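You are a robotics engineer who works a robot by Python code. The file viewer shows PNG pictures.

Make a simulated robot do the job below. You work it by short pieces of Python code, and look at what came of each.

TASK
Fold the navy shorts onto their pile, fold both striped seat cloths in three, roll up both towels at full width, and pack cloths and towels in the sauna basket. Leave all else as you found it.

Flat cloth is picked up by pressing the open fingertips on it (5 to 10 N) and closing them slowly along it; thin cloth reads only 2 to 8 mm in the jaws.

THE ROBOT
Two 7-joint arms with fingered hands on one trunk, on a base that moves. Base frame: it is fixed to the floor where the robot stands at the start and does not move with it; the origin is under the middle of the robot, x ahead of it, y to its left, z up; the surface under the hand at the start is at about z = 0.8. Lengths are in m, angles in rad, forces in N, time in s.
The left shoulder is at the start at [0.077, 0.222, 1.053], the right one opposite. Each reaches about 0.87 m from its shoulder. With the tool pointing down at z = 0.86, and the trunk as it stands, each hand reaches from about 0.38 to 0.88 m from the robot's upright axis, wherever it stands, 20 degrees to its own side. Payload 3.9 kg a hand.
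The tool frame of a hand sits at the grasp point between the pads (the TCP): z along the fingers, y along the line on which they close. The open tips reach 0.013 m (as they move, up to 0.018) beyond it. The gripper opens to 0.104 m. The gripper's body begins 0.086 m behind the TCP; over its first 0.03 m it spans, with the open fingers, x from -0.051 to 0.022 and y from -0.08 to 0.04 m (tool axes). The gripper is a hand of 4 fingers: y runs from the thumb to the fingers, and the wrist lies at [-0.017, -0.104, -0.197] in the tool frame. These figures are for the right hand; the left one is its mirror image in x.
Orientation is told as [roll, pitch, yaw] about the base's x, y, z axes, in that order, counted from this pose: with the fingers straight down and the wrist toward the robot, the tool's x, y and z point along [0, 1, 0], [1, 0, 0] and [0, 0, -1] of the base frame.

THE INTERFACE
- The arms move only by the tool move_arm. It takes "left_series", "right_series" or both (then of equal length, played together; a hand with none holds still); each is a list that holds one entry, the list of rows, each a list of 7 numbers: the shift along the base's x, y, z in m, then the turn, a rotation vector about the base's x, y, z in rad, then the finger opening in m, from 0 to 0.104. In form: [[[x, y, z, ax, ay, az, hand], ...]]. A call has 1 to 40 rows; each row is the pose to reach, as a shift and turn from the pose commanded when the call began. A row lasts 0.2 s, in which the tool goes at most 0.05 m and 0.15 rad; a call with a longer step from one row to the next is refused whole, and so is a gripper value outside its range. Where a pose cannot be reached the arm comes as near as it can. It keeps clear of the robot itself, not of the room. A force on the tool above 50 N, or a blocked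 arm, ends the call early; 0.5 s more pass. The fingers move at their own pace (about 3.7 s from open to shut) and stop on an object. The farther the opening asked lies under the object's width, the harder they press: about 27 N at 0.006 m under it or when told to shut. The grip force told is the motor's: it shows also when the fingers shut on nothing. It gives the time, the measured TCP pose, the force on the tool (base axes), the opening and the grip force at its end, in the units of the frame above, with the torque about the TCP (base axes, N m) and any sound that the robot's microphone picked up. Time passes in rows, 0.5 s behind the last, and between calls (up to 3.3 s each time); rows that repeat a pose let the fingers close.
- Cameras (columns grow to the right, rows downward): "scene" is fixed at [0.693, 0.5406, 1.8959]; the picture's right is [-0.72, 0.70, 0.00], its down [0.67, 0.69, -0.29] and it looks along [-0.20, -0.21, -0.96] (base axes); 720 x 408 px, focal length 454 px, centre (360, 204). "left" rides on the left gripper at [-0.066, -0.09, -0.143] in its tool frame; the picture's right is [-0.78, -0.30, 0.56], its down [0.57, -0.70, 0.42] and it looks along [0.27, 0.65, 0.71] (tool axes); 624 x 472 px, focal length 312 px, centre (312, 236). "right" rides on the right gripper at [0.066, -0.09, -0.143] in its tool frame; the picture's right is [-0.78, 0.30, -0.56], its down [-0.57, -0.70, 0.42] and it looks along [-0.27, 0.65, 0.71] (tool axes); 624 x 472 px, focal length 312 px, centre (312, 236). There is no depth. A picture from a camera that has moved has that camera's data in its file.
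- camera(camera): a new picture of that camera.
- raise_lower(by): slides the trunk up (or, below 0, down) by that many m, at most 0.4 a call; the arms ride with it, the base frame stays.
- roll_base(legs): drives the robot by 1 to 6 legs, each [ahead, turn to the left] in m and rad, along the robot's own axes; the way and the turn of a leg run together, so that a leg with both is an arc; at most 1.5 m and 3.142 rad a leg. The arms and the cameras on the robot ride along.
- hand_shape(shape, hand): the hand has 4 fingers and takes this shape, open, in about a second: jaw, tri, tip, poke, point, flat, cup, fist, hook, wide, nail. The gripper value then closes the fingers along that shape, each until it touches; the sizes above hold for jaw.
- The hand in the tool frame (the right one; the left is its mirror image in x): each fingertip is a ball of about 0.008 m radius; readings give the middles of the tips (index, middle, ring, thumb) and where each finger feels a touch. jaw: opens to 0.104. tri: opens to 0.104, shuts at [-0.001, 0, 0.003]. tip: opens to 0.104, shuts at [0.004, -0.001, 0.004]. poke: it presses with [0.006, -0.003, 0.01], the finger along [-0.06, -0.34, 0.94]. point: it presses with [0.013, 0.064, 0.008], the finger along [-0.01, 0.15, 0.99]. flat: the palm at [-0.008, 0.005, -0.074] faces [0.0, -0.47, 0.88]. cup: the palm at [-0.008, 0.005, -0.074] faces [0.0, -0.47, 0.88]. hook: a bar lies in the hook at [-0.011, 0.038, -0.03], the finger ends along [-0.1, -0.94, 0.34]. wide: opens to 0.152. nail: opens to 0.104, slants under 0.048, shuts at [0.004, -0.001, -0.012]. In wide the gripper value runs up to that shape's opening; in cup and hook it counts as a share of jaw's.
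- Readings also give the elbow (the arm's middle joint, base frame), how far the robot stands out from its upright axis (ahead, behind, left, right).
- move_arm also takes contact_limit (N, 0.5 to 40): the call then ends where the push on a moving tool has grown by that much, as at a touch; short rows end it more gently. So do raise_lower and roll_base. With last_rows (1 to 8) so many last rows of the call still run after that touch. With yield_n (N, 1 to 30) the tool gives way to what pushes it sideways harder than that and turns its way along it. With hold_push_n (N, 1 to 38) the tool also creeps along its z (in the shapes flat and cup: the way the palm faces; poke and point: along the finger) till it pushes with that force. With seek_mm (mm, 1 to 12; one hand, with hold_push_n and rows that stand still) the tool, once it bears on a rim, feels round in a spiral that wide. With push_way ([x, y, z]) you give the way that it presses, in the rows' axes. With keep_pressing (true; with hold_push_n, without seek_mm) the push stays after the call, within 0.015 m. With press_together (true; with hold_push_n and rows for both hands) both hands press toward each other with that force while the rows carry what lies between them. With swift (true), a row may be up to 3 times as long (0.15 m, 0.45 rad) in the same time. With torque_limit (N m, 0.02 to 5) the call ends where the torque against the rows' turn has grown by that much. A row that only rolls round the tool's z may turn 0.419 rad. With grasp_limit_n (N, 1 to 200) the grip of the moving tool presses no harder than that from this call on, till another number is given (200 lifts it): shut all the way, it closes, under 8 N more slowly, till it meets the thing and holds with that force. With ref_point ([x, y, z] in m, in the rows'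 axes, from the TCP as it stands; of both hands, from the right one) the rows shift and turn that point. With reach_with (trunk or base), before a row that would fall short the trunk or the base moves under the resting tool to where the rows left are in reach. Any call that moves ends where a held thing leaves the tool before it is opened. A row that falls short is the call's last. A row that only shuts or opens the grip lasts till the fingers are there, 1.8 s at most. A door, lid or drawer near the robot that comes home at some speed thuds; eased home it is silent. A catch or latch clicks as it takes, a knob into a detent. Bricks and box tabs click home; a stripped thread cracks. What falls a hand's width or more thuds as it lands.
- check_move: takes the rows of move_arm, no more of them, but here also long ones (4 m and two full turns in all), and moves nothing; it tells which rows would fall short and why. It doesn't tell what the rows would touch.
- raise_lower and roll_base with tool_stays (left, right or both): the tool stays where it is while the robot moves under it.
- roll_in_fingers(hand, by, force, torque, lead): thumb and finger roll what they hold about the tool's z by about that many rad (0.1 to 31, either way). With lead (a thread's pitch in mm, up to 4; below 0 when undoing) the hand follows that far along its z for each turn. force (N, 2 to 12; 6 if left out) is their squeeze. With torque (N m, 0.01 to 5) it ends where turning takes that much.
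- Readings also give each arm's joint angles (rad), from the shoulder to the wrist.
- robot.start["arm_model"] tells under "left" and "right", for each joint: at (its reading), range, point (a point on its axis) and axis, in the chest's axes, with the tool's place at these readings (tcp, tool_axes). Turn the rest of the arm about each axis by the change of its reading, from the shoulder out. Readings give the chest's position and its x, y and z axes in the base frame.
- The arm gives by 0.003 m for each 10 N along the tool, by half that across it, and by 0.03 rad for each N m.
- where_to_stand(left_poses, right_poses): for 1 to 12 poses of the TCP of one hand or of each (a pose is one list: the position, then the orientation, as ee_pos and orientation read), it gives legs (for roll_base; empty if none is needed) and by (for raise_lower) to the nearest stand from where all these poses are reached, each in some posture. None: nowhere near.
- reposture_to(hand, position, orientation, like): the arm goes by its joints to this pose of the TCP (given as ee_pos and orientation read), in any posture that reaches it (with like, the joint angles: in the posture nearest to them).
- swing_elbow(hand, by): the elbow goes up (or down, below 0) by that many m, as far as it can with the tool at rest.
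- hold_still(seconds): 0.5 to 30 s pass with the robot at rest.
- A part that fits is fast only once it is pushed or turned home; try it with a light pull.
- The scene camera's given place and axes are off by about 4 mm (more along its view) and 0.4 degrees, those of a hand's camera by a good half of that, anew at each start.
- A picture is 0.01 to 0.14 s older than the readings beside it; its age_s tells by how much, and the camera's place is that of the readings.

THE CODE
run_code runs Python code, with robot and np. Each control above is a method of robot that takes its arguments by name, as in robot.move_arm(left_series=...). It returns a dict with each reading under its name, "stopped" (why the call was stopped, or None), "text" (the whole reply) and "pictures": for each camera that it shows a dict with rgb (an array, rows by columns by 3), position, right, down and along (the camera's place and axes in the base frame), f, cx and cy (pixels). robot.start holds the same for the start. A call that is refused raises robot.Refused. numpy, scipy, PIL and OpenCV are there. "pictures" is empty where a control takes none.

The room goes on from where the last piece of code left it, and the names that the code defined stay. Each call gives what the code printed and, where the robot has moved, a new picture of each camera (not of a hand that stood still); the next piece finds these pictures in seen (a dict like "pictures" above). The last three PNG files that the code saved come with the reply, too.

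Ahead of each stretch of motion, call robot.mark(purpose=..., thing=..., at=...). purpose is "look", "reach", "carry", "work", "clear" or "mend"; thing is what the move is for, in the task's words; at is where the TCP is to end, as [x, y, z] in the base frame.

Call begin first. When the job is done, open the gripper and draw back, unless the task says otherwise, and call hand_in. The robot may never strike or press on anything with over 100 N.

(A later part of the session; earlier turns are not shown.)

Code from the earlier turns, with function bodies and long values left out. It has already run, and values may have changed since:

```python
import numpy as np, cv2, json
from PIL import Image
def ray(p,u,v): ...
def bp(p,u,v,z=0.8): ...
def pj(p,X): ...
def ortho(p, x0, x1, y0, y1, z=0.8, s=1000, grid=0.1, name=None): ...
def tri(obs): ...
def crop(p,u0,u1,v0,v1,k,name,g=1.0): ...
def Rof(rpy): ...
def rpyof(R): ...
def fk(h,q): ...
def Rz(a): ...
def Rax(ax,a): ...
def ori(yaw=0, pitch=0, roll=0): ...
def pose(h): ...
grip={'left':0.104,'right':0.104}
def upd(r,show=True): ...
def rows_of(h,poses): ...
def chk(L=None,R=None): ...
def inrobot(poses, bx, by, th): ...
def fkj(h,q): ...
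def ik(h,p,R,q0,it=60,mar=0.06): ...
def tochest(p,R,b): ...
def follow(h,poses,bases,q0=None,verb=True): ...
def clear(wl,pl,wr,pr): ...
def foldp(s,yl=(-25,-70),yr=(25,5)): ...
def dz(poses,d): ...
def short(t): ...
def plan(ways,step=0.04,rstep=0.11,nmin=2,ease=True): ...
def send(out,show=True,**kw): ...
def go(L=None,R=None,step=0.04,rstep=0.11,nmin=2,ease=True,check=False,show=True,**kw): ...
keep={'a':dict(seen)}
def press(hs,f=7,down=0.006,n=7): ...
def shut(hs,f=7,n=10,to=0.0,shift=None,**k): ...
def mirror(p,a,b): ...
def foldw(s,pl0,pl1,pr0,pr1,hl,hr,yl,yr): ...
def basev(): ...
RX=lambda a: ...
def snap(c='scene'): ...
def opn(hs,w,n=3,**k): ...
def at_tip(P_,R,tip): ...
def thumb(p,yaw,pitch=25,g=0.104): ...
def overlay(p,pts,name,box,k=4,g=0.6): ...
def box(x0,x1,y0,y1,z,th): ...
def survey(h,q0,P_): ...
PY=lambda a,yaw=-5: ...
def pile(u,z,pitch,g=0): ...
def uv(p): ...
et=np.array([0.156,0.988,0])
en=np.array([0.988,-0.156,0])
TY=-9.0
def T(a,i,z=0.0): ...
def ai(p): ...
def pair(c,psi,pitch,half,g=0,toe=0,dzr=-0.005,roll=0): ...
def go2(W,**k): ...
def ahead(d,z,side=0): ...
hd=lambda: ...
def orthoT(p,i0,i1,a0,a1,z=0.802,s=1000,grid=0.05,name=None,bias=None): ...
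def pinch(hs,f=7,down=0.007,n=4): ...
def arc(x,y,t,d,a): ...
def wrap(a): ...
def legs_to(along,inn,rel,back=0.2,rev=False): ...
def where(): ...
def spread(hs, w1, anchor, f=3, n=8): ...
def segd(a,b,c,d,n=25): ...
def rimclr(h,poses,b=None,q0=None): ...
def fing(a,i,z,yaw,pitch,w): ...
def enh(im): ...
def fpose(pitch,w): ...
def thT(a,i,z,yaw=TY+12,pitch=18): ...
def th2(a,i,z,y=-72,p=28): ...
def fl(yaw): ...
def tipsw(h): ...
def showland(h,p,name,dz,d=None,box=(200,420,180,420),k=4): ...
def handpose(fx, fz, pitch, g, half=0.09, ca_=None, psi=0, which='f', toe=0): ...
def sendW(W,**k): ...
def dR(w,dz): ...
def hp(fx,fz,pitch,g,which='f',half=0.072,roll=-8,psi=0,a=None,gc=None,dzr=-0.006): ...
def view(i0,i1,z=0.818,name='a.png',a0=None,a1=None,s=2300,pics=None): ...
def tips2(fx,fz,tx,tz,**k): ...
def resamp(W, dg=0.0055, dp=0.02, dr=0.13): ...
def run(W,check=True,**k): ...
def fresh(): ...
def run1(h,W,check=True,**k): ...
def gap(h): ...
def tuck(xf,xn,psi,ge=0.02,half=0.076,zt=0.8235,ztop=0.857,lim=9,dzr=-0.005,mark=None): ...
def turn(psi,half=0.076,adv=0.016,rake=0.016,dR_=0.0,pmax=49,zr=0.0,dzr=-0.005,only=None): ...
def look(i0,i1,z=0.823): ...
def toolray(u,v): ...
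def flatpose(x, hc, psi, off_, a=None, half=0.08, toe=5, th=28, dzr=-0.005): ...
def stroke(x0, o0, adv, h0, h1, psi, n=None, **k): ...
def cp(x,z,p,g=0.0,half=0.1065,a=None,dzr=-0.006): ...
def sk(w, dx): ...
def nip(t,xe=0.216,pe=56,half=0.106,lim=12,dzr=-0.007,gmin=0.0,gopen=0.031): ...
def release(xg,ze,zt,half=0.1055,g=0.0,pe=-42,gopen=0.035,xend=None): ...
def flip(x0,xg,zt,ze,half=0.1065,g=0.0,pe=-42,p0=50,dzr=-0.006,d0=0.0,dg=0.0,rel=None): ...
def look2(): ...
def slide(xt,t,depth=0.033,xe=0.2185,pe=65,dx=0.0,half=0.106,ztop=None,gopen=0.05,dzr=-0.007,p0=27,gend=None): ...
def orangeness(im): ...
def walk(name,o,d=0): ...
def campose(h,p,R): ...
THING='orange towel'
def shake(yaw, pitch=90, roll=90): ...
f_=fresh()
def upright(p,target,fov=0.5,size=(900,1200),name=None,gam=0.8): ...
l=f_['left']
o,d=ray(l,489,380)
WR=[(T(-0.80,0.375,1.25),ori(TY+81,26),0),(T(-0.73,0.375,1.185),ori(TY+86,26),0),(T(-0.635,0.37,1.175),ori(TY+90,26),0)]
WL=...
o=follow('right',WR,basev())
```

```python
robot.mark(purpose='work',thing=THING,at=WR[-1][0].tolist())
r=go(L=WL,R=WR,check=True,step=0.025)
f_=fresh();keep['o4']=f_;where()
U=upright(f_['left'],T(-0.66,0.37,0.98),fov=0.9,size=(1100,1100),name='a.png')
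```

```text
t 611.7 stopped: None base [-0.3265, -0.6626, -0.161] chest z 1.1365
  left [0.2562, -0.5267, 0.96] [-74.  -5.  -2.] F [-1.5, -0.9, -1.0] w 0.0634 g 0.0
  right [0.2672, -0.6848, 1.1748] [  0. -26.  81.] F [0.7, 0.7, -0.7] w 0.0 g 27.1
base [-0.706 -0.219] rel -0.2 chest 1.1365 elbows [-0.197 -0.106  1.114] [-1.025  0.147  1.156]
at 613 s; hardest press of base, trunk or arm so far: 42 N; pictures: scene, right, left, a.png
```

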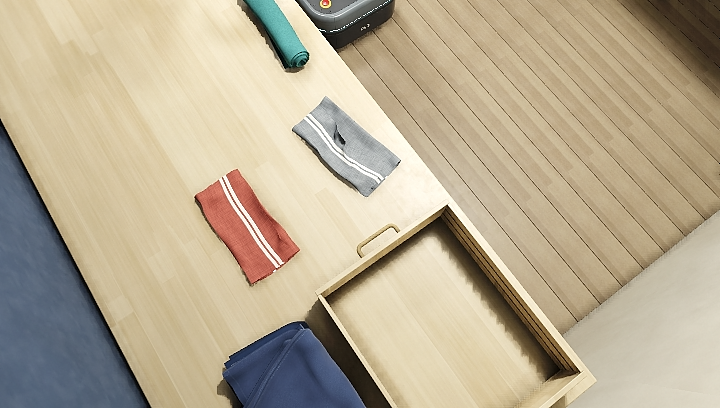

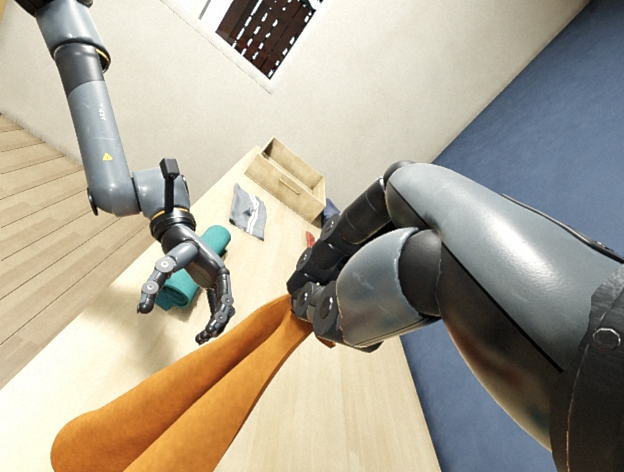

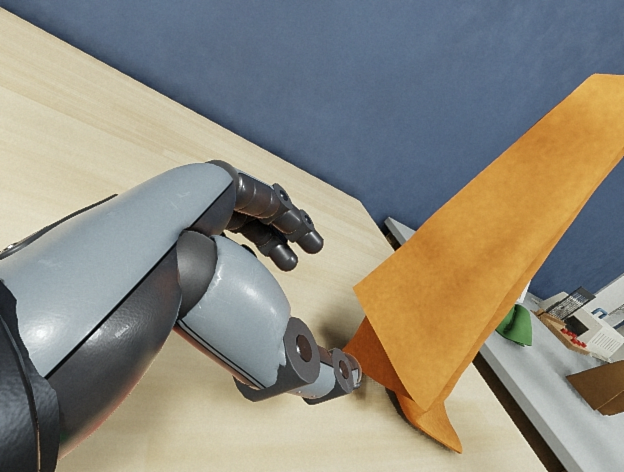

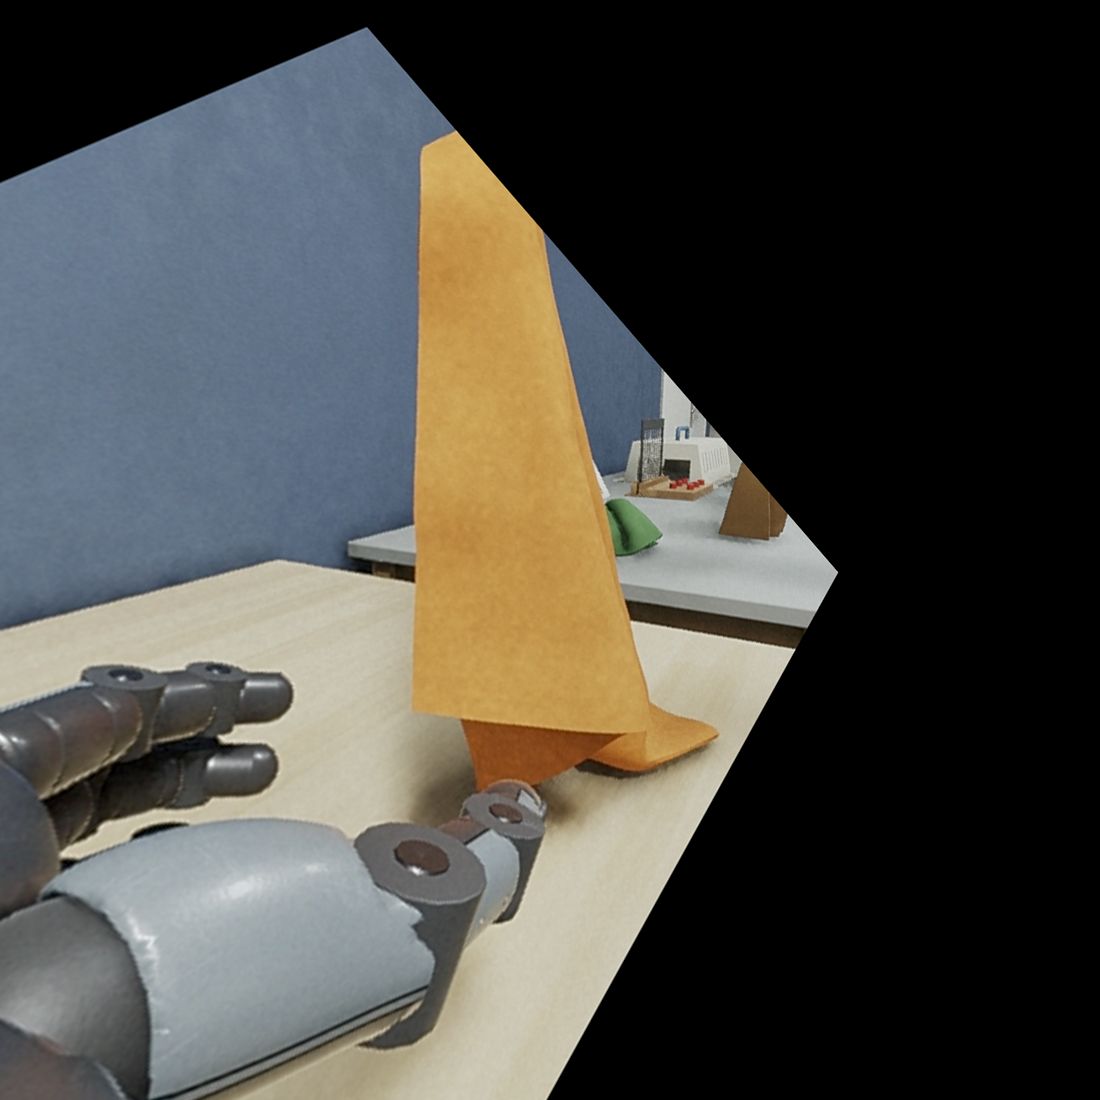

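```python
l=f_['left'];rr=f_['right'];print(ai(l['position']),ai(rr['position']))
for nm,uv in(('D2',(353.5,288)),('fold',(424,412)),('hemtop',(594,73)),('hemmid',(470,181))):
    o,d=ray(l,*uv);d=d/np.linalg.norm(d);print(nm)
    for s in(0.26,0.28,0.3,0.32,0.34,0.36,0.38):
        X=o+d*s;print('  ',s,ai(X),pj(rr,X).round(0),np.linalg.norm(X-pose('right')[0]).round(3))
crop(rr,20,360,260,472,4,'b.png',0.8)
crop(l,320,624,60,472,3,'a.png',0.8)
```

```text
[-0.373  0.222  1.056] [-0.779  0.305  1.262]
D2
   0.26 [-0.548  0.379  0.944] [185. 383.] 0.247
   0.28 [-0.562  0.391  0.935] [187. 404.] 0.251
   0.3 [-0.575  0.403  0.927] [188. 424.] 0.257
   0.32 [-0.588  0.415  0.918] [189. 446.] 0.265
   0.34 [-0.602  0.427  0.909] [191. 468.] 0.273
   0.36 [-0.615  0.439  0.901] [192. 491.] 0.283
   0.38 [-0.629  0.451  0.892] [194. 516.] 0.294
fold
   0.26 [-0.588  0.291  0.926] [ 74. 389.] 0.266
   0.28 [-0.604  0.296  0.916] [ 63. 414.] 0.272
   0.3 [-0.621  0.301  0.906] [ 51. 440.] 0.279
   0.32 [-0.637  0.306  0.895] [ 38. 469.] 0.287
   0.34 [-0.654  0.312  0.885] [ 24. 500.] 0.296
   0.36 [-0.67   0.317  0.875] [  9. 533.] 0.306
   0.38 [-0.687  0.322  0.865] [ -8. 570.] 0.317
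hemtop
   0.26 [-0.566  0.372  1.145] [290. 268.] 0.075
   0.28 [-0.581  0.384  1.151] [306. 280.] 0.06
   0.3 [-0.596  0.395  1.158] [324. 295.] 0.049
   0.32 [-0.611  0.407  1.165] [344. 310.] 0.045
   0.34 [-0.625  0.419  1.172] [366. 328.] 0.049
   0.36 [-0.64   0.43   1.179] [392. 348.] 0.06
   0.38 [-0.655  0.442  1.186] [421. 371.] 0.074
hemmid
   0.26 [-0.573  0.389  1.06 ] [248. 344.] 0.132
   0.28 [-0.588  0.402  1.06 ] [257. 364.] 0.127
   0.3 [-0.603  0.415  1.061] [266. 386.] 0.126
   0.32 [-0.619  0.427  1.061] [277. 410.] 0.128
   0.34 [-0.634  0.44   1.062] [289. 436.] 0.133
   0.36 [-0.65   0.453  1.062] [301. 464.] 0.14
   0.38 [-0.665  0.466  1.062] [315. 495.] 0.15
at 613 s; hardest press of base, trunk or arm so far: 42 N; pictures: b.png, a.png
```

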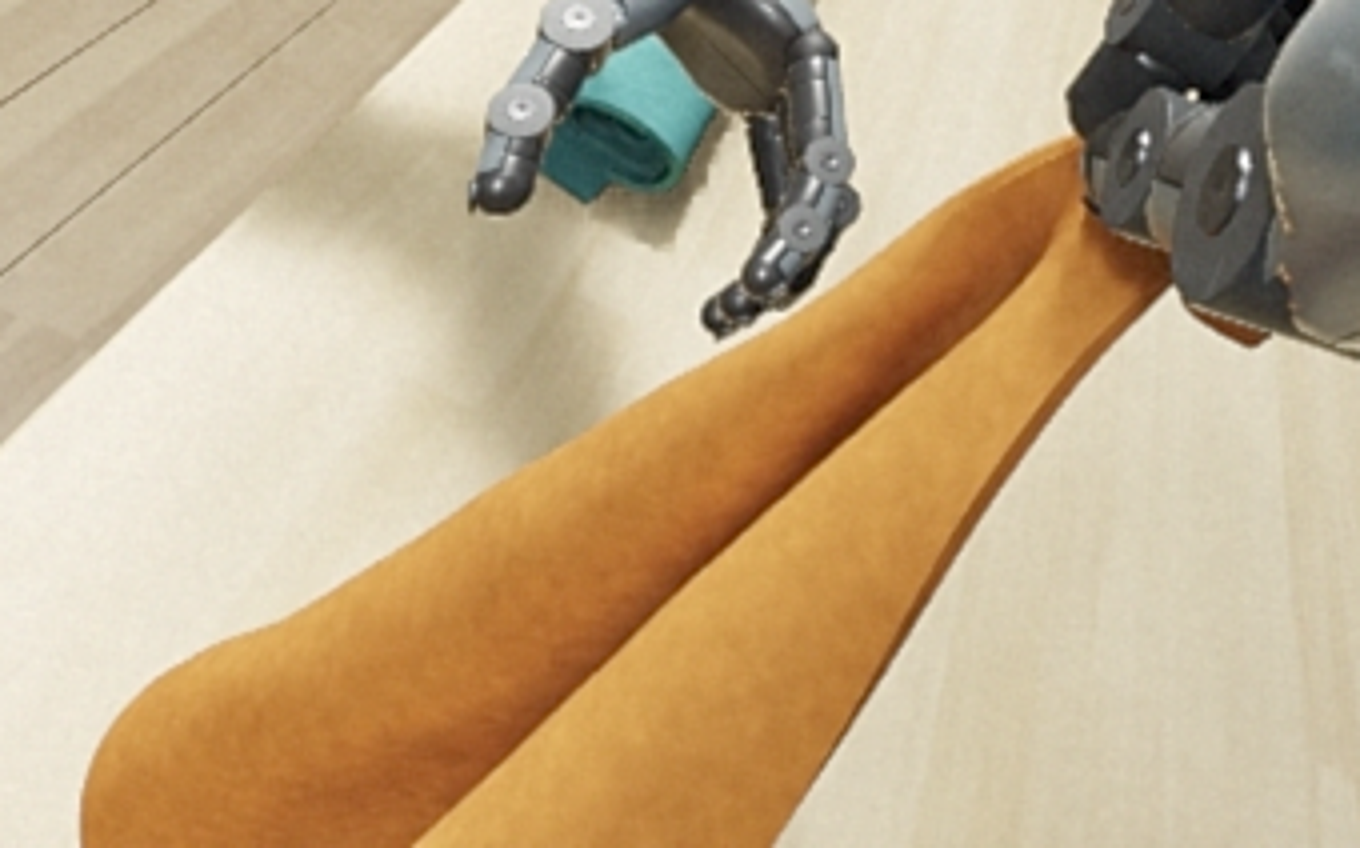

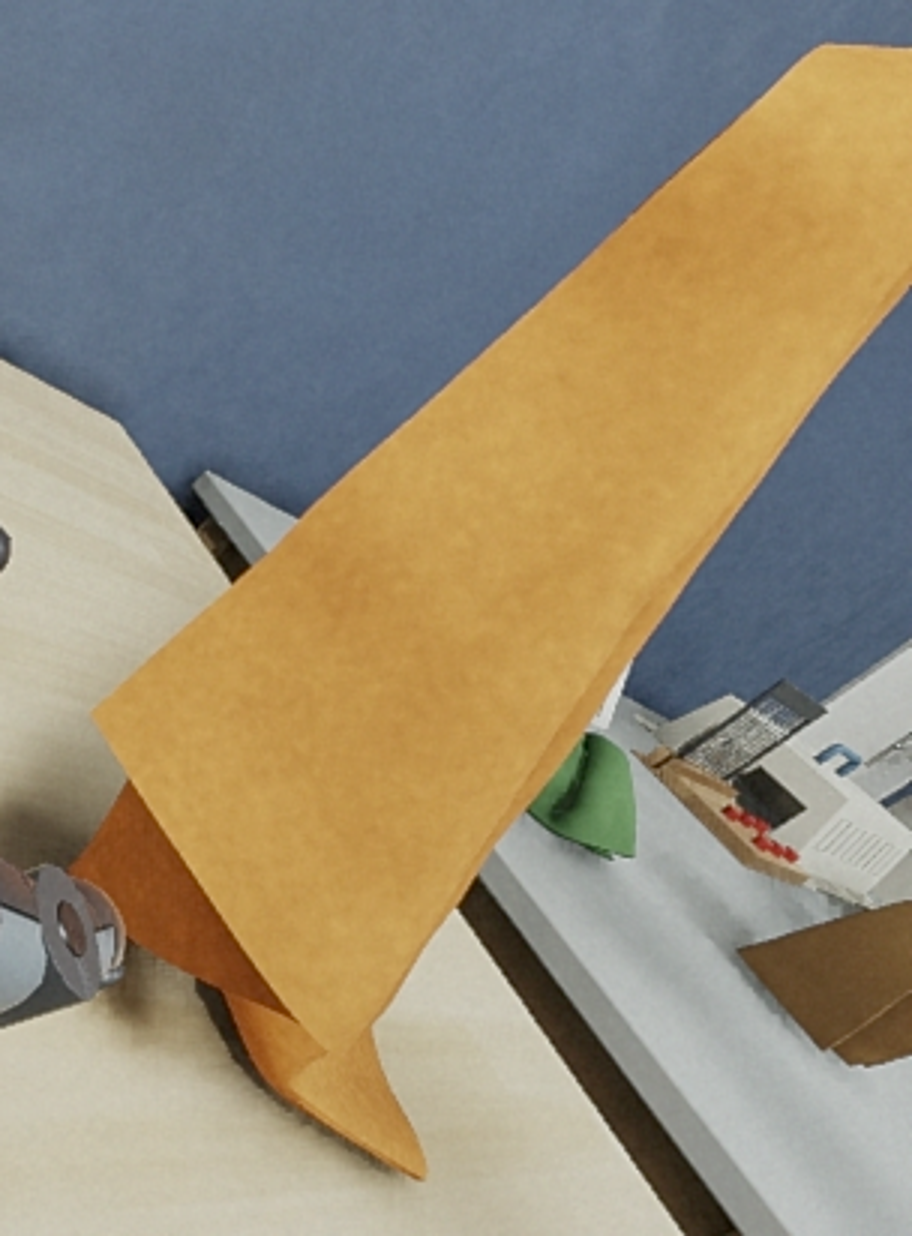

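```python
Pg=np.array([-0.59,0.385]);f2,_=fl(-118)
WL=[(T(-0.495,0.385,0.957),shake(-100,79,88),0.065),(T(*(Pg-0.075*f2),0.955),shake(-116,84,90),0.065)]
o=follow('left',WL+[(T(*Pg,0.95),shake(-128,86,90),0.06)],basev());print([ (ai(w[3]),ai(w[5])) for q,e,w in o])
robot.mark(purpose='reach',thing=THING,at=T(*Pg,0.95).tolist())
r=go(L=WL,check=True,step=0.03)
f_=fresh();keep['o5']=f_;where()
U=upright(f_['left'],T(-0.60,0.38,0.97),fov=0.9,size=(1100,1100),name='a.png')
crop(f_['left'],240,540,170,472,4,'b.png',0.8)
```

```text
l [ 0.303 -0.549  0.957] err 0.000 [ 0.76  1.32 -1.23  1.47  0.26  0.82  2.4 ] elb [-0.04 -0.22  1.09] wr [ 0.27 -0.33  0.97]
l [ 0.333 -0.583  0.955] err 0.000 [ 1.    0.95 -1.43  0.87  0.18  1.28  2.58] elb [ 0.03 -0.31  1.07] wr [ 0.36 -0.36  0.96]
l [ 0.288 -0.643  0.95 ] err 0.000 [ 1.04  0.85 -1.47  0.89  0.13  1.36  2.59] elb [ 0.04 -0.34  1.06] wr [ 0.36 -0.43  0.95]
[(array([-0.228, -0.006,  1.095]), array([-0.283,  0.317,  0.974])), (array([-0.304,  0.081,  1.065]), array([-0.301,  0.413,  0.959])), (array([-0.328,  0.097,  1.059]), array([-0.371,  0.424,  0.947]))]
t 615.1 stopped: None base [-0.3265, -0.6626, -0.161] chest z 1.1365
  left [0.3327, -0.5828, 0.9549] [-84.   0. -35.] F [-0.8, -0.2, 0.6] w 0.0634 g 0.0
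  right [0.2671, -0.6852, 1.1746] [  0. -26.  81.] F [0.8, 1.0, -0.8] w 0.0 g 26.8
base [-0.706 -0.219] rel -0.2 chest 1.1365 elbows [-0.3    0.08   1.065] [-1.025  0.146  1.156]
at 616 s; hardest press of base, trunk or arm so far: 42 N; pictures: scene, left, a.png, b.png
```

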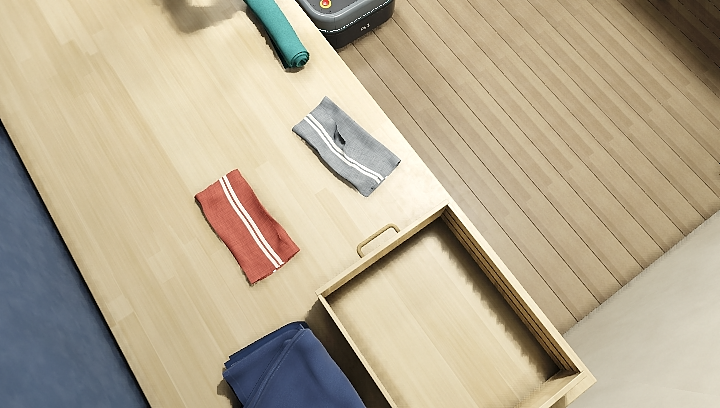

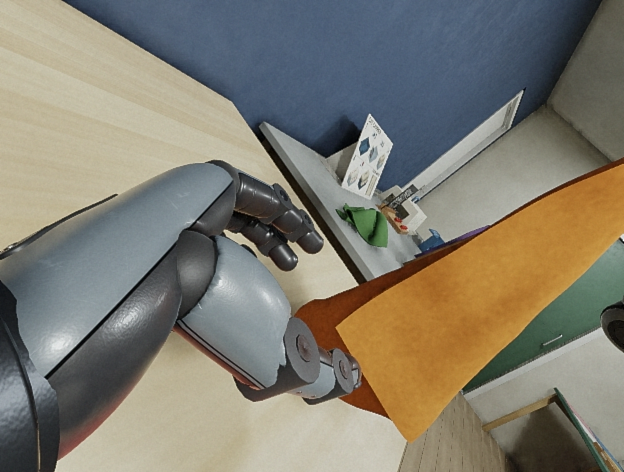

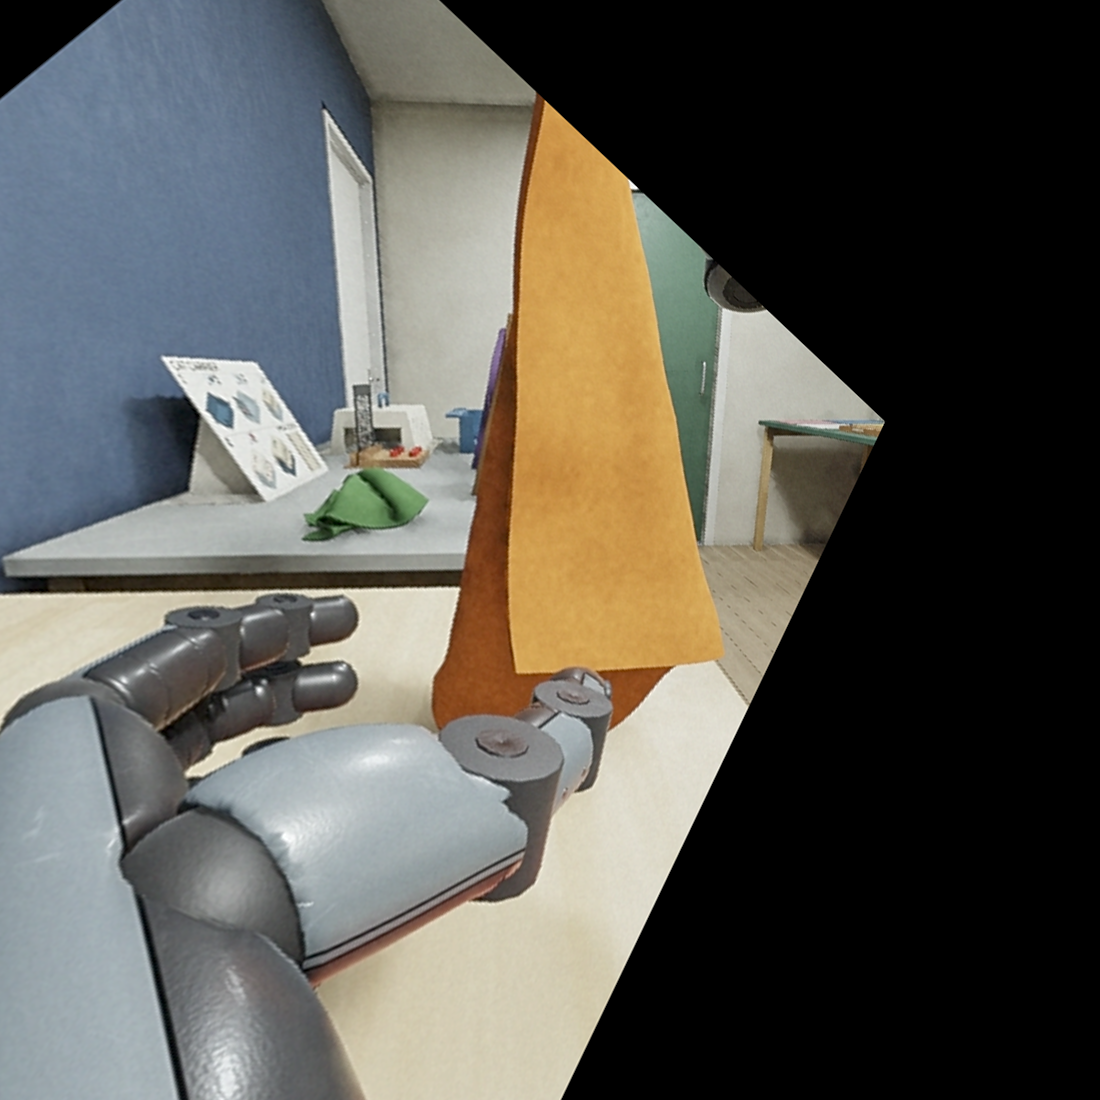

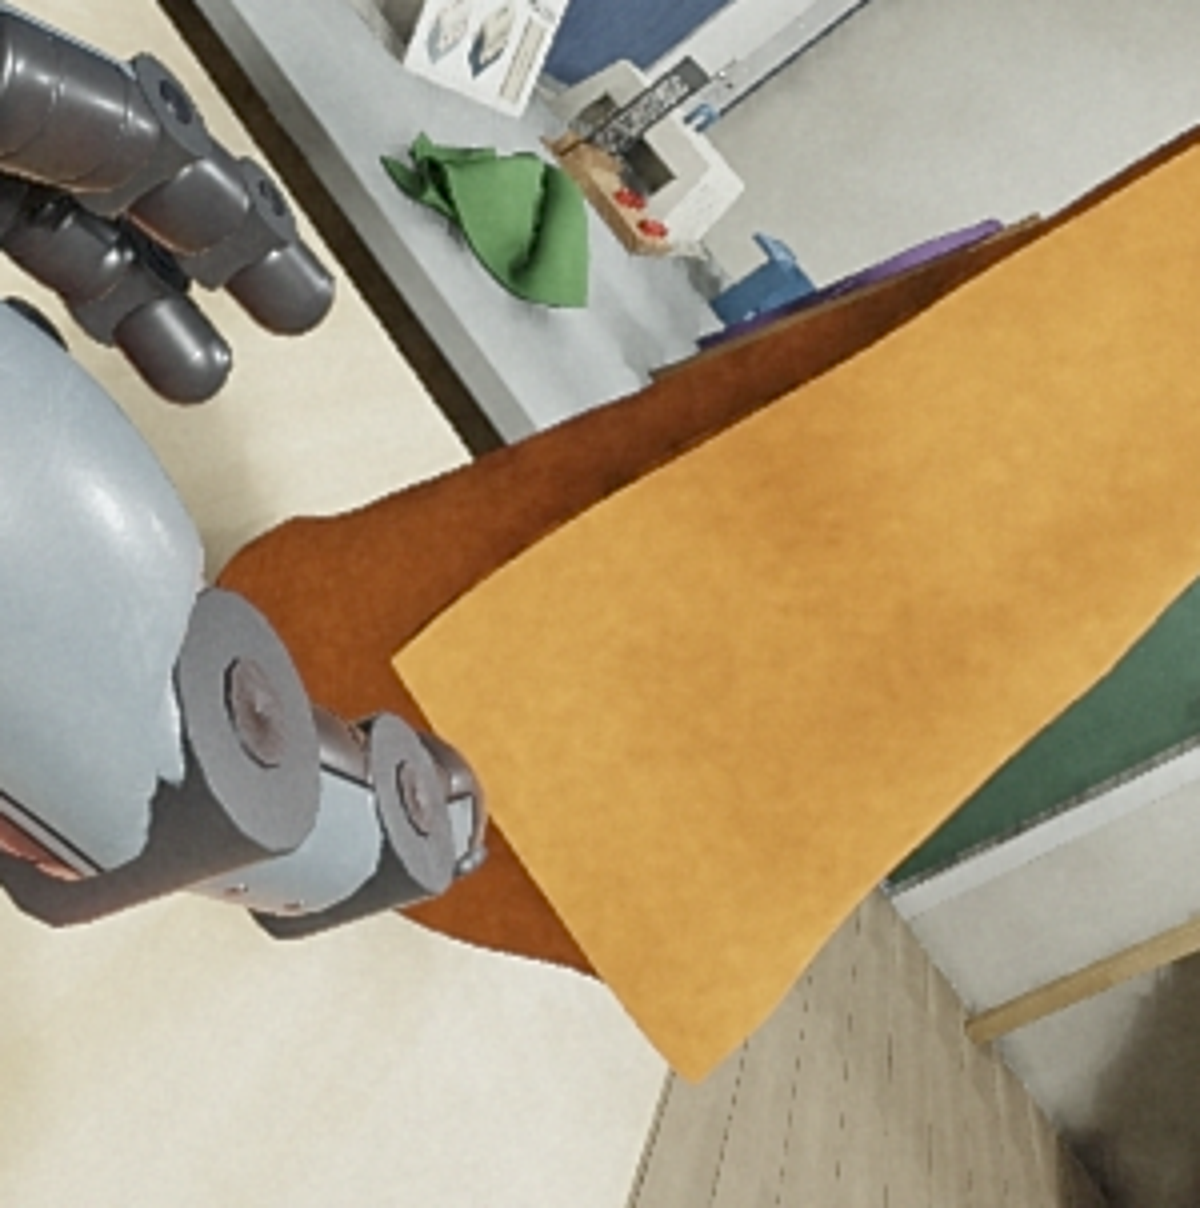

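```python
l0=keep['o4']['left'];l1=f_['left']
X,e=tri([(l0,320+92/3,60+713/3),(l1,240+393/4,170+659/4)]);print('D2',ai(X),e);XD=X
X,e=tri([(l0,320+322/3,60+1058/3),(l1,240+695/4,170+1080/4)]);print('fold',ai(X),e)
# bottom edge points: rays of view 1 against the plane of the edge in view 0
def curve(pA,ptsA,pB,ptsB):
    out=[]
    PB=np.array(ptsB,float)
    dense=np.vstack([np.linspace(PB[i],PB[i+1],40) for i in range(len(PB)-1)])
    for uv in ptsA:
        best=min(((sum(np.abs(e_).sum() for e_ in tri([(pA,*uv),(pB,*q)])[1]),tuple(q)) for q in dense))
        out.append((ai(tri([(pA,*uv),(pB,*best[1])])[0]).tolist(),round(best[0],1)))
    return out
A=[(240+u/4,170+v/4) for u,v in((393,659),(470,592),(560,527),(700,443),(860,350))]
Bq=[(320+u/3,60+v/3) for u,v in((92,713),(230,583),(300,515),(400,425),(560,288),(700,160))]
print(curve(l1,A,l0,Bq))
A=[(240+u/4,170+v/4) for u,v in((215,585),(245,545),(295,519),(340,515),(470,460))]
Bq=[(320+u/3,60+v/3) for u,v in((50,900),(73,866),(130,780),(230,640))]
print(curve(l1,A,l0,Bq))
print([ai(t) for t in tipsw('left')])
```

```text
D2 [-0.572  0.394  0.926] [array([ 3.7, -2.8]), array([-4.2,  4.2])]
fold [-0.616  0.298  0.912] [array([ 1.4, -1. ]), array([-1.2,  1.3])]
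[([-0.573, 0.395, 0.931], np.float64(0.5)), ([-0.576, 0.397, 0.948], np.float64(0.8)), ([-0.579, 0.397, 0.969], np.float64(0.3)), ([-0.579, 0.395, 0.997], np.float64(0.6)), ([-0.579, 0.393, 1.026], np.float64(0.2))]
[([-0.671, 0.437, 0.846], np.float64(0.3)), ([-0.671, 0.441, 0.861], np.float64(0.3)), ([-0.661, 0.437, 0.884], np.float64(1.0)), ([-0.649, 0.429, 0.901], np.float64(0.4)), ([-0.627, 0.42, 0.946], np.float64(1.1))]
[array([-0.546,  0.453,  0.964]), array([-0.544,  0.455,  0.944]), array([-0.538,  0.456,  0.921]), array([-0.509,  0.382,  0.955])]
at 616 s; hardest press of base, trunk or arm so far: 42 N; pictures: none, as the robot has not moved
```

```python
Pg=np.array([-0.588,0.371])
WL=[(T(-0.556,0.398,0.956),shake(-123,86,90),0.06),(T(*Pg,0.957),shake(-130,87,90),0.05)]
robot.mark(purpose='reach',thing=THING,at=WL[-1][0].tolist())
r=go(L=WL,check=True,step=0.02)
fa=snap('left');crop(fa,240,540,170,472,3,'a.png',0.8)
if r and not r['stopped']:
    r=upd(robot.move_arm(left_series=[[[0,0,0,0,0,0,0.0]]*1],grasp_limit_n=200));grip['left']=0.0
    print(gap('left'))
f_=fresh();crop(f_['left'],240,540,170,472,3,'b.png',0.8)
```

```text
t 618.1 stopped: None base [-0.3265, -0.6626, -0.161] chest z 1.1365
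  left [0.2749, -0.639, 0.9572] [-87.   0. -49.] F [-0.8, 0.1, 1.0] w 0.0489 g 0.0
  right [0.2673, -0.6847, 1.1748] [  0. -26.  81.] F [0.5, 0.0, -0.9] w 0.0 g 27.2
t 621.1 stopped: None base [-0.3265, -0.6626, -0.161] chest z 1.1365
  left [0.2751, -0.6388, 0.9573] [-87.   0. -49.] F [-0.6, -0.2, 1.2] w 0.0 g 26.9
  right [0.2673, -0.6847, 1.1748] [  0. -26.  81.] F [0.5, 0.3, -1.2] w 0.0 g 27.1
-0.0032499999999999994
at 622 s; hardest press of base, trunk or arm so far: 42 N; pictures: scene, left, a.png, b.png
```

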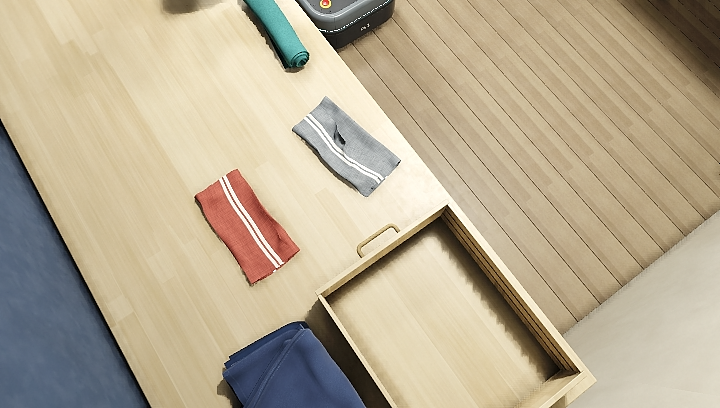

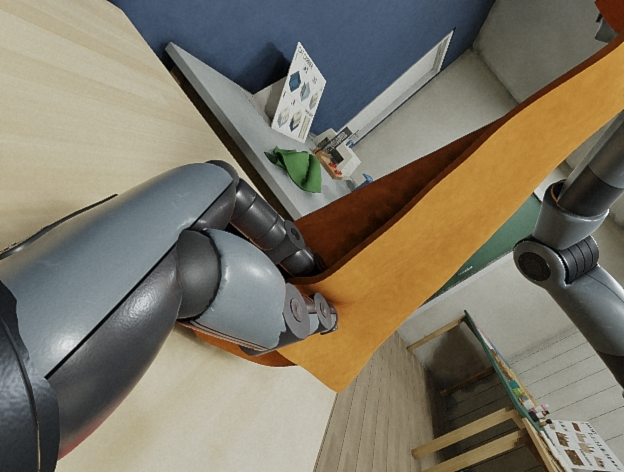

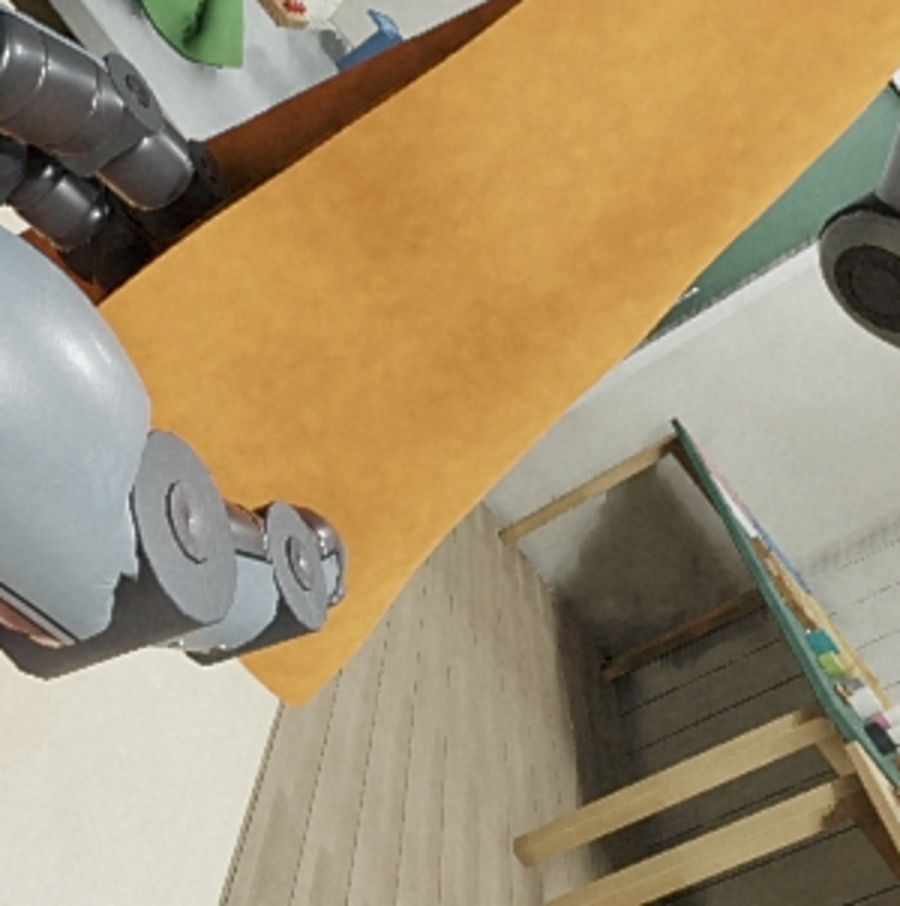

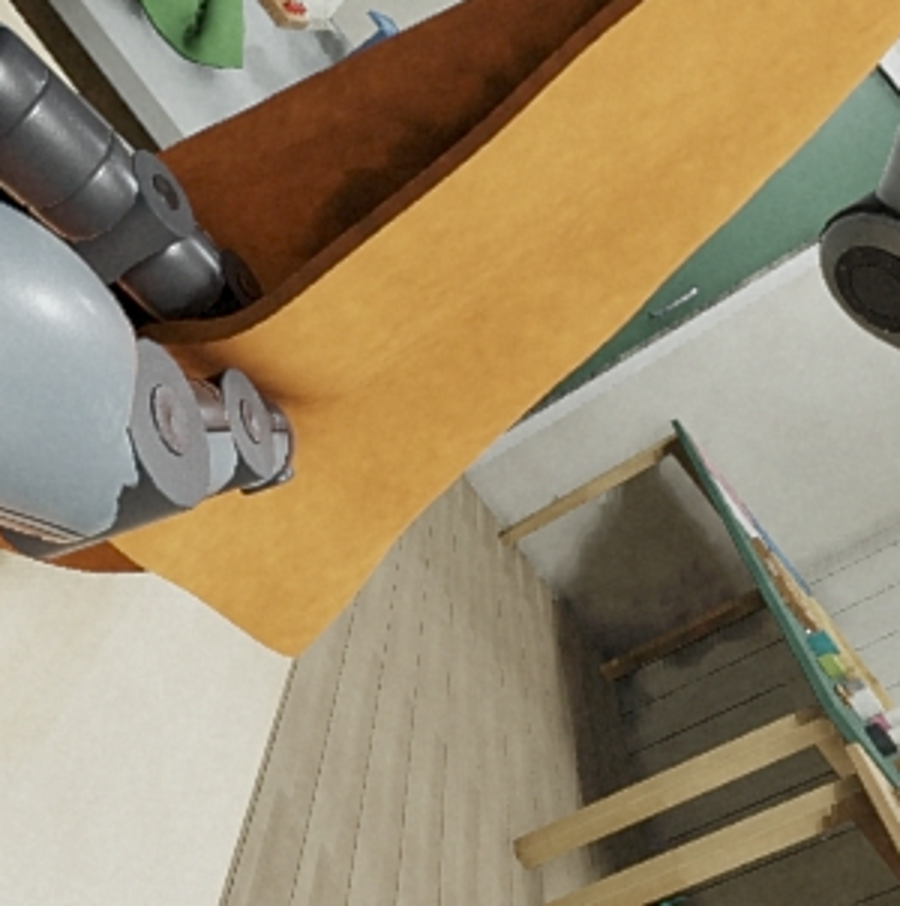

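```python
CA=-0.706
E=pair(T(CA,0.48,1.315),TY,24,0.106,g=0,dzr=-0.003)
WL=[(T(-0.585,0.385,1.055),shake(-90,78,84),0),(T(-0.585,0.425,1.18),shake(-44,56,50),0),E[0]]
WR=[(T(-0.68,0.395,1.24),ori(TY+68,26),0),(T(-0.76,0.435,1.288),ori(TY+36,25),0),E[1]]
out=plan({'left':WL,'right':WR},0.035,0.12)
print(len(out['left']),[round(float(np.linalg.norm(a[0]-b[0])),3) for a,b in zip(out['left'],out['right'])])
print([round(float(np.linalg.norm(campose('left',a[0],a[1])['position']-campose('right',b[0],b[1])['position'])),3) for a,b in zip(out['left'],out['right'])])
o=follow('left',out['left'][::3],basev());o=follow('right',out['right'][::3],basev())
go(L=WL,R=WR,check='only',step=0.035,rstep=0.12)
```

```text
23 [0.222, 0.22, 0.219, 0.217, 0.215, 0.213, 0.21, 0.208, 0.205, 0.204, 0.204, 0.204, 0.205, 0.206, 0.206, 0.206, 0.206, 0.206, 0.207, 0.208, 0.209, 0.21, 0.212]
[0.432, 0.428, 0.424, 0.419, 0.411, 0.403, 0.392, 0.378, 0.36, 0.341, 0.322, 0.303, 0.283, 0.263, 0.242, 0.217, 0.192, 0.168, 0.146, 0.126, 0.108, 0.092, 0.08]
l [ 0.276 -0.639  0.966] err 0.000 [ 1.    0.95 -1.4   1.07  0.1   1.27  2.61] elb [ 0.03 -0.31  1.07] wr [ 0.34 -0.43  0.96]
l [ 0.279 -0.638  0.999] err 0.000 [ 0.91  1.18 -1.26  1.44  0.13  0.89  2.57] elb [-0.   -0.26  1.09] wr [ 0.3  -0.42  1.  ]
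l [ 0.287 -0.638  1.043] err 0.000 [ 0.74  1.35 -1.04  1.81  0.25  0.43  2.46] elb [-0.04 -0.22  1.11] wr [ 0.24 -0.42  1.06]
l [ 0.298 -0.639  1.092] err 0.000 [ 0.68  1.44 -0.84  2.03  0.22 -0.01  2.39] elb [-0.06 -0.21  1.12] wr [ 0.19 -0.45  1.13]
l [ 0.317 -0.642  1.146] err 0.000 [ 0.93  1.5  -0.94  2.15  0.21 -0.43  2.3 ] elb [-0.05 -0.21  1.16] wr [ 0.16 -0.49  1.19]
l [ 0.336 -0.647  1.202] err 0.000 [ 1.34  1.46 -1.14  2.15  0.49 -0.75  1.96] elb [-0.03 -0.24  1.21] wr [ 0.16 -0.53  1.27]
l [ 0.357 -0.655  1.257] err 0.000 [ 1.69  1.31 -1.23  1.94  0.94 -1.    1.45] elb [ 0.   -0.28  1.26] wr [ 0.18 -0.57  1.36]
l [ 0.376 -0.665  1.302] err 0.000 [ 1.89  1.11 -1.28  1.66  1.13 -1.2   1.13] elb [ 0.03 -0.34  1.29] wr [ 0.2  -0.61  1.43]
r [ 0.269 -0.688  1.182] err 0.000 [ 1.4   0.71 -0.66  1.46  2.01 -1.16 -0.51] elb [-0.02 -1.04  1.16] wr [ 0.25 -0.87  1.31]
r [ 0.274 -0.704  1.207] err 0.000 [ 1.43  0.78 -0.67  1.52  1.95 -1.1  -0.36] elb [-0.03 -1.05  1.17] wr [ 0.23 -0.88  1.34]
r [ 0.282 -0.726  1.234] err 0.000 [ 1.46  0.87 -0.7   1.58  1.86 -1.04 -0.18] elb [-0.04 -1.07  1.19] wr [ 0.21 -0.89  1.36]
r [ 0.292 -0.758  1.258] err 0.000 [ 1.52  0.97 -0.76  1.65  1.71 -1.    0.07] elb [-0.06 -1.08  1.21] wr [ 0.19 -0.9   1.39]
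r [ 0.303 -0.798  1.278] err 0.000 [ 1.58  1.06 -0.83  1.69  1.55 -1.    0.33] elb [-0.08 -1.09  1.23] wr [ 0.17 -0.91  1.41]
r [ 0.317 -0.83   1.293] err 0.000 [ 1.65  1.09 -0.92  1.7   1.36 -1.07  0.59] elb [-0.08 -1.09  1.25] wr [ 0.16 -0.91  1.43]
r [ 0.331 -0.855  1.304] err 0.000 [ 1.72  1.06 -1.01  1.65  1.18 -1.19  0.82] elb [-0.08 -1.08  1.26] wr [ 0.16 -0.89  1.44]
r [ 0.344 -0.873  1.311] err 0.000 [ 1.79  1.   -1.08  1.58  1.08 -1.31  0.96] elb [-0.07 -1.06  1.27] wr [ 0.17 -0.87  1.45]
CHECK 23 every row is in reach
at 623 s; hardest press of base, trunk or arm so far: 42 N; pictures: scene
```

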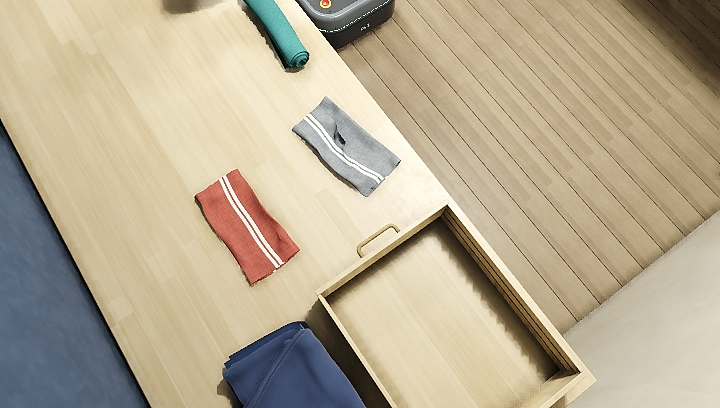

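```python
robot.mark(purpose='work',thing=THING,at=E[0][0].tolist())
r=go(L=WL,R=WR,step=0.035,rstep=0.12)
f_=fresh();keep['o6']=f_;where()
U=upright(f_['left'],T(CA,0.48,1.12),fov=0.9,size=(700,900))
V=upright(f_['right'],T(CA,0.48,1.12),fov=0.9,size=(700,900))
Image.fromarray(np.hstack([U['rgb'],V['rgb']])).save('a.png')
```

```text
t 627.7 stopped: None base [-0.3265, -0.6626, -0.161] chest z 1.1371
  left [0.3804, -0.6681, 1.3152] [  0. -24.  -9.] F [-0.5, -1.3, -1.1] w 0.0 g 26.7
  right [0.3469, -0.8776, 1.3128] [  0. -24.  -9.] F [0.6, 1.0, -0.4] w 0.0 g 26.9
base [-0.706 -0.219] rel -0.2 chest 1.1371 elbows [-0.353  0.095  1.29 ] [-1.059  0.106  1.268]
at 629 s; hardest press of base, trunk or arm so far: 42 N; pictures: scene, right, left, a.png
```

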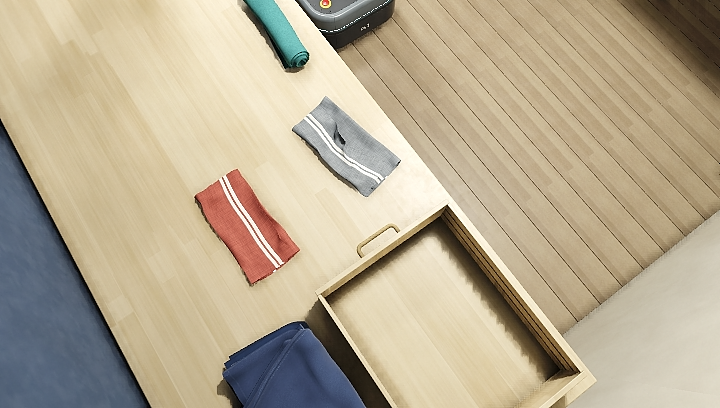

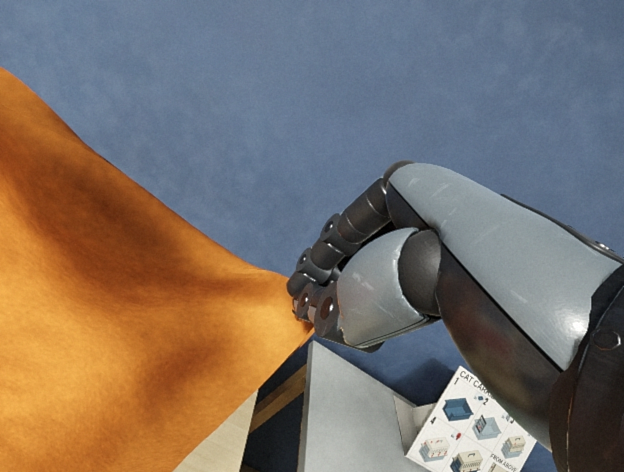

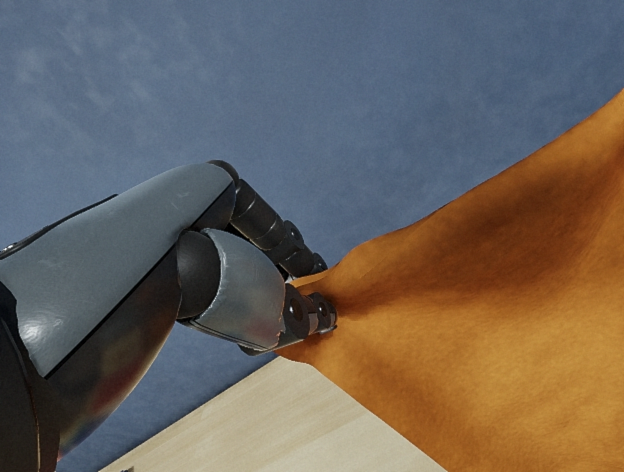

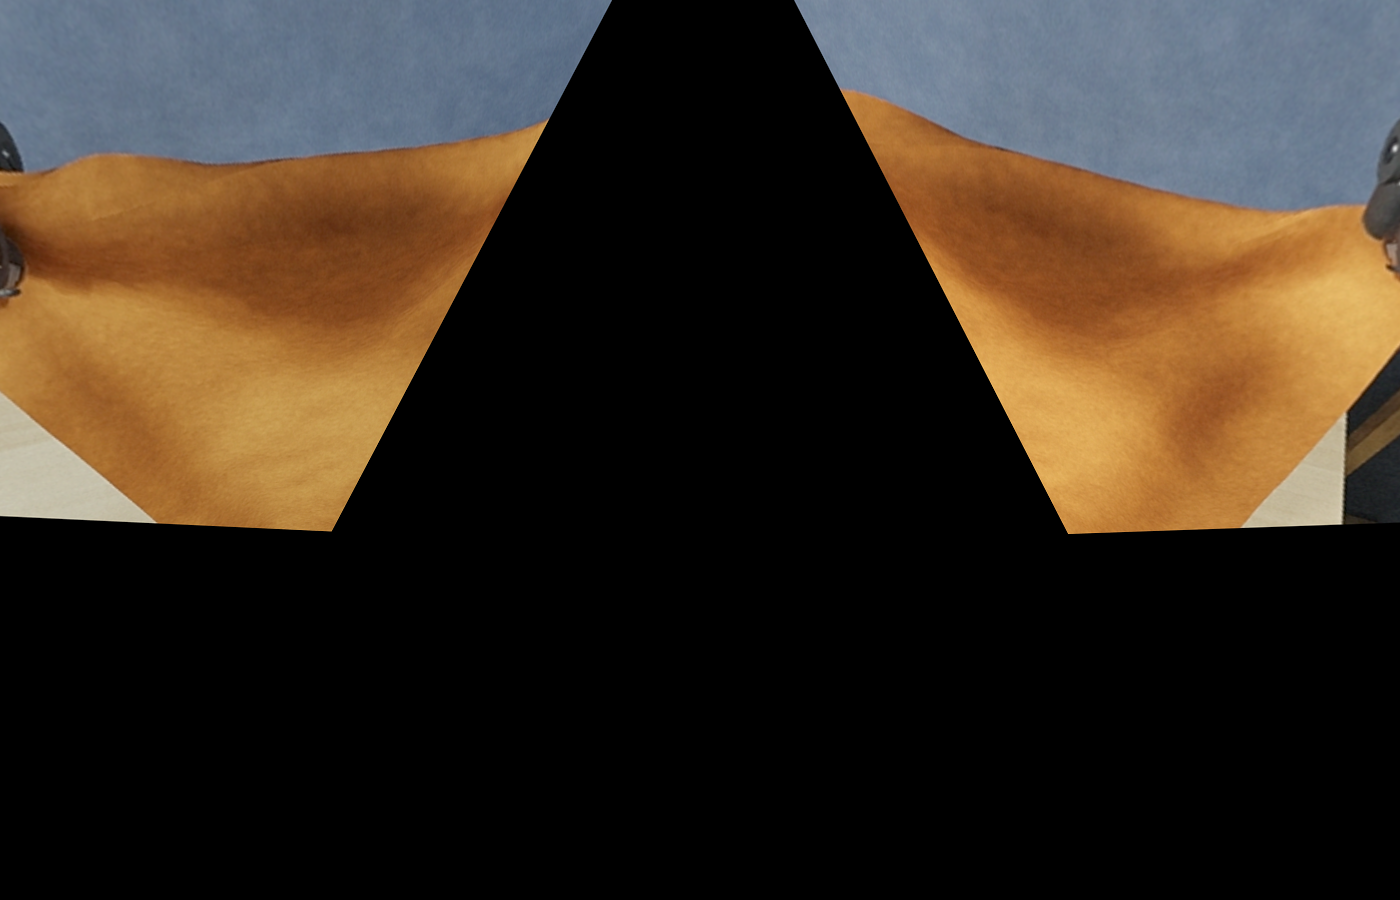

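```python
def vert(p,inn,a0,a1,z0,z1,s=2000):
    H=int((z1-z0)*s);W=int((a1-a0)*s)
    A=a1-(np.arange(W)+.5)/s;Z=z1-(np.arange(H)+.5)/s
    X=et*A[None,:,None]+en*inn+np.array([0,0,1.])*Z[:,None,None]
    uv=pj(p,X).astype(np.float32);im=cv2.remap(np.ascontiguousarray(p['rgb']),uv[...,0],uv[...,1],cv2.INTER_CUBIC)
    for z in np.arange(np.ceil(z0/0.05),z1/0.05)*0.05:
        y=int((z1-z)*s);cv2.line(im,(0,y),(W,y),(0,200,0),1);cv2.putText(im,'%.2f'%z,(2,y-2),0,0.4,(255,0,0),1)
    for a in np.arange(np.ceil(a0/0.05),a1/0.05)*0.05:
        x=int((a1-a)*s);cv2.line(im,(x,0),(x,H),(0,200,0),1);cv2.putText(im,'%.2f'%a,(x+2,12),0,0.4,(255,0,0),1)
    return im
Image.fromarray(np.hstack([vert(f_['left'],0.485,CA-0.19,CA+0.19,0.95,1.38,1800),vert(f_['right'],0.485,CA-0.19,CA+0.19,0.95,1.38,1800)])).save('a.png')
crop(f_['right'],220,400,220,400,5,'b.png',0.7)
crop(f_['left'],230,410,220,400,5,'c.png',0.7)
```

```text
at 629 s; hardest press of base, trunk or arm so far: 42 N; pictures: a.png, b.png, c.png
```

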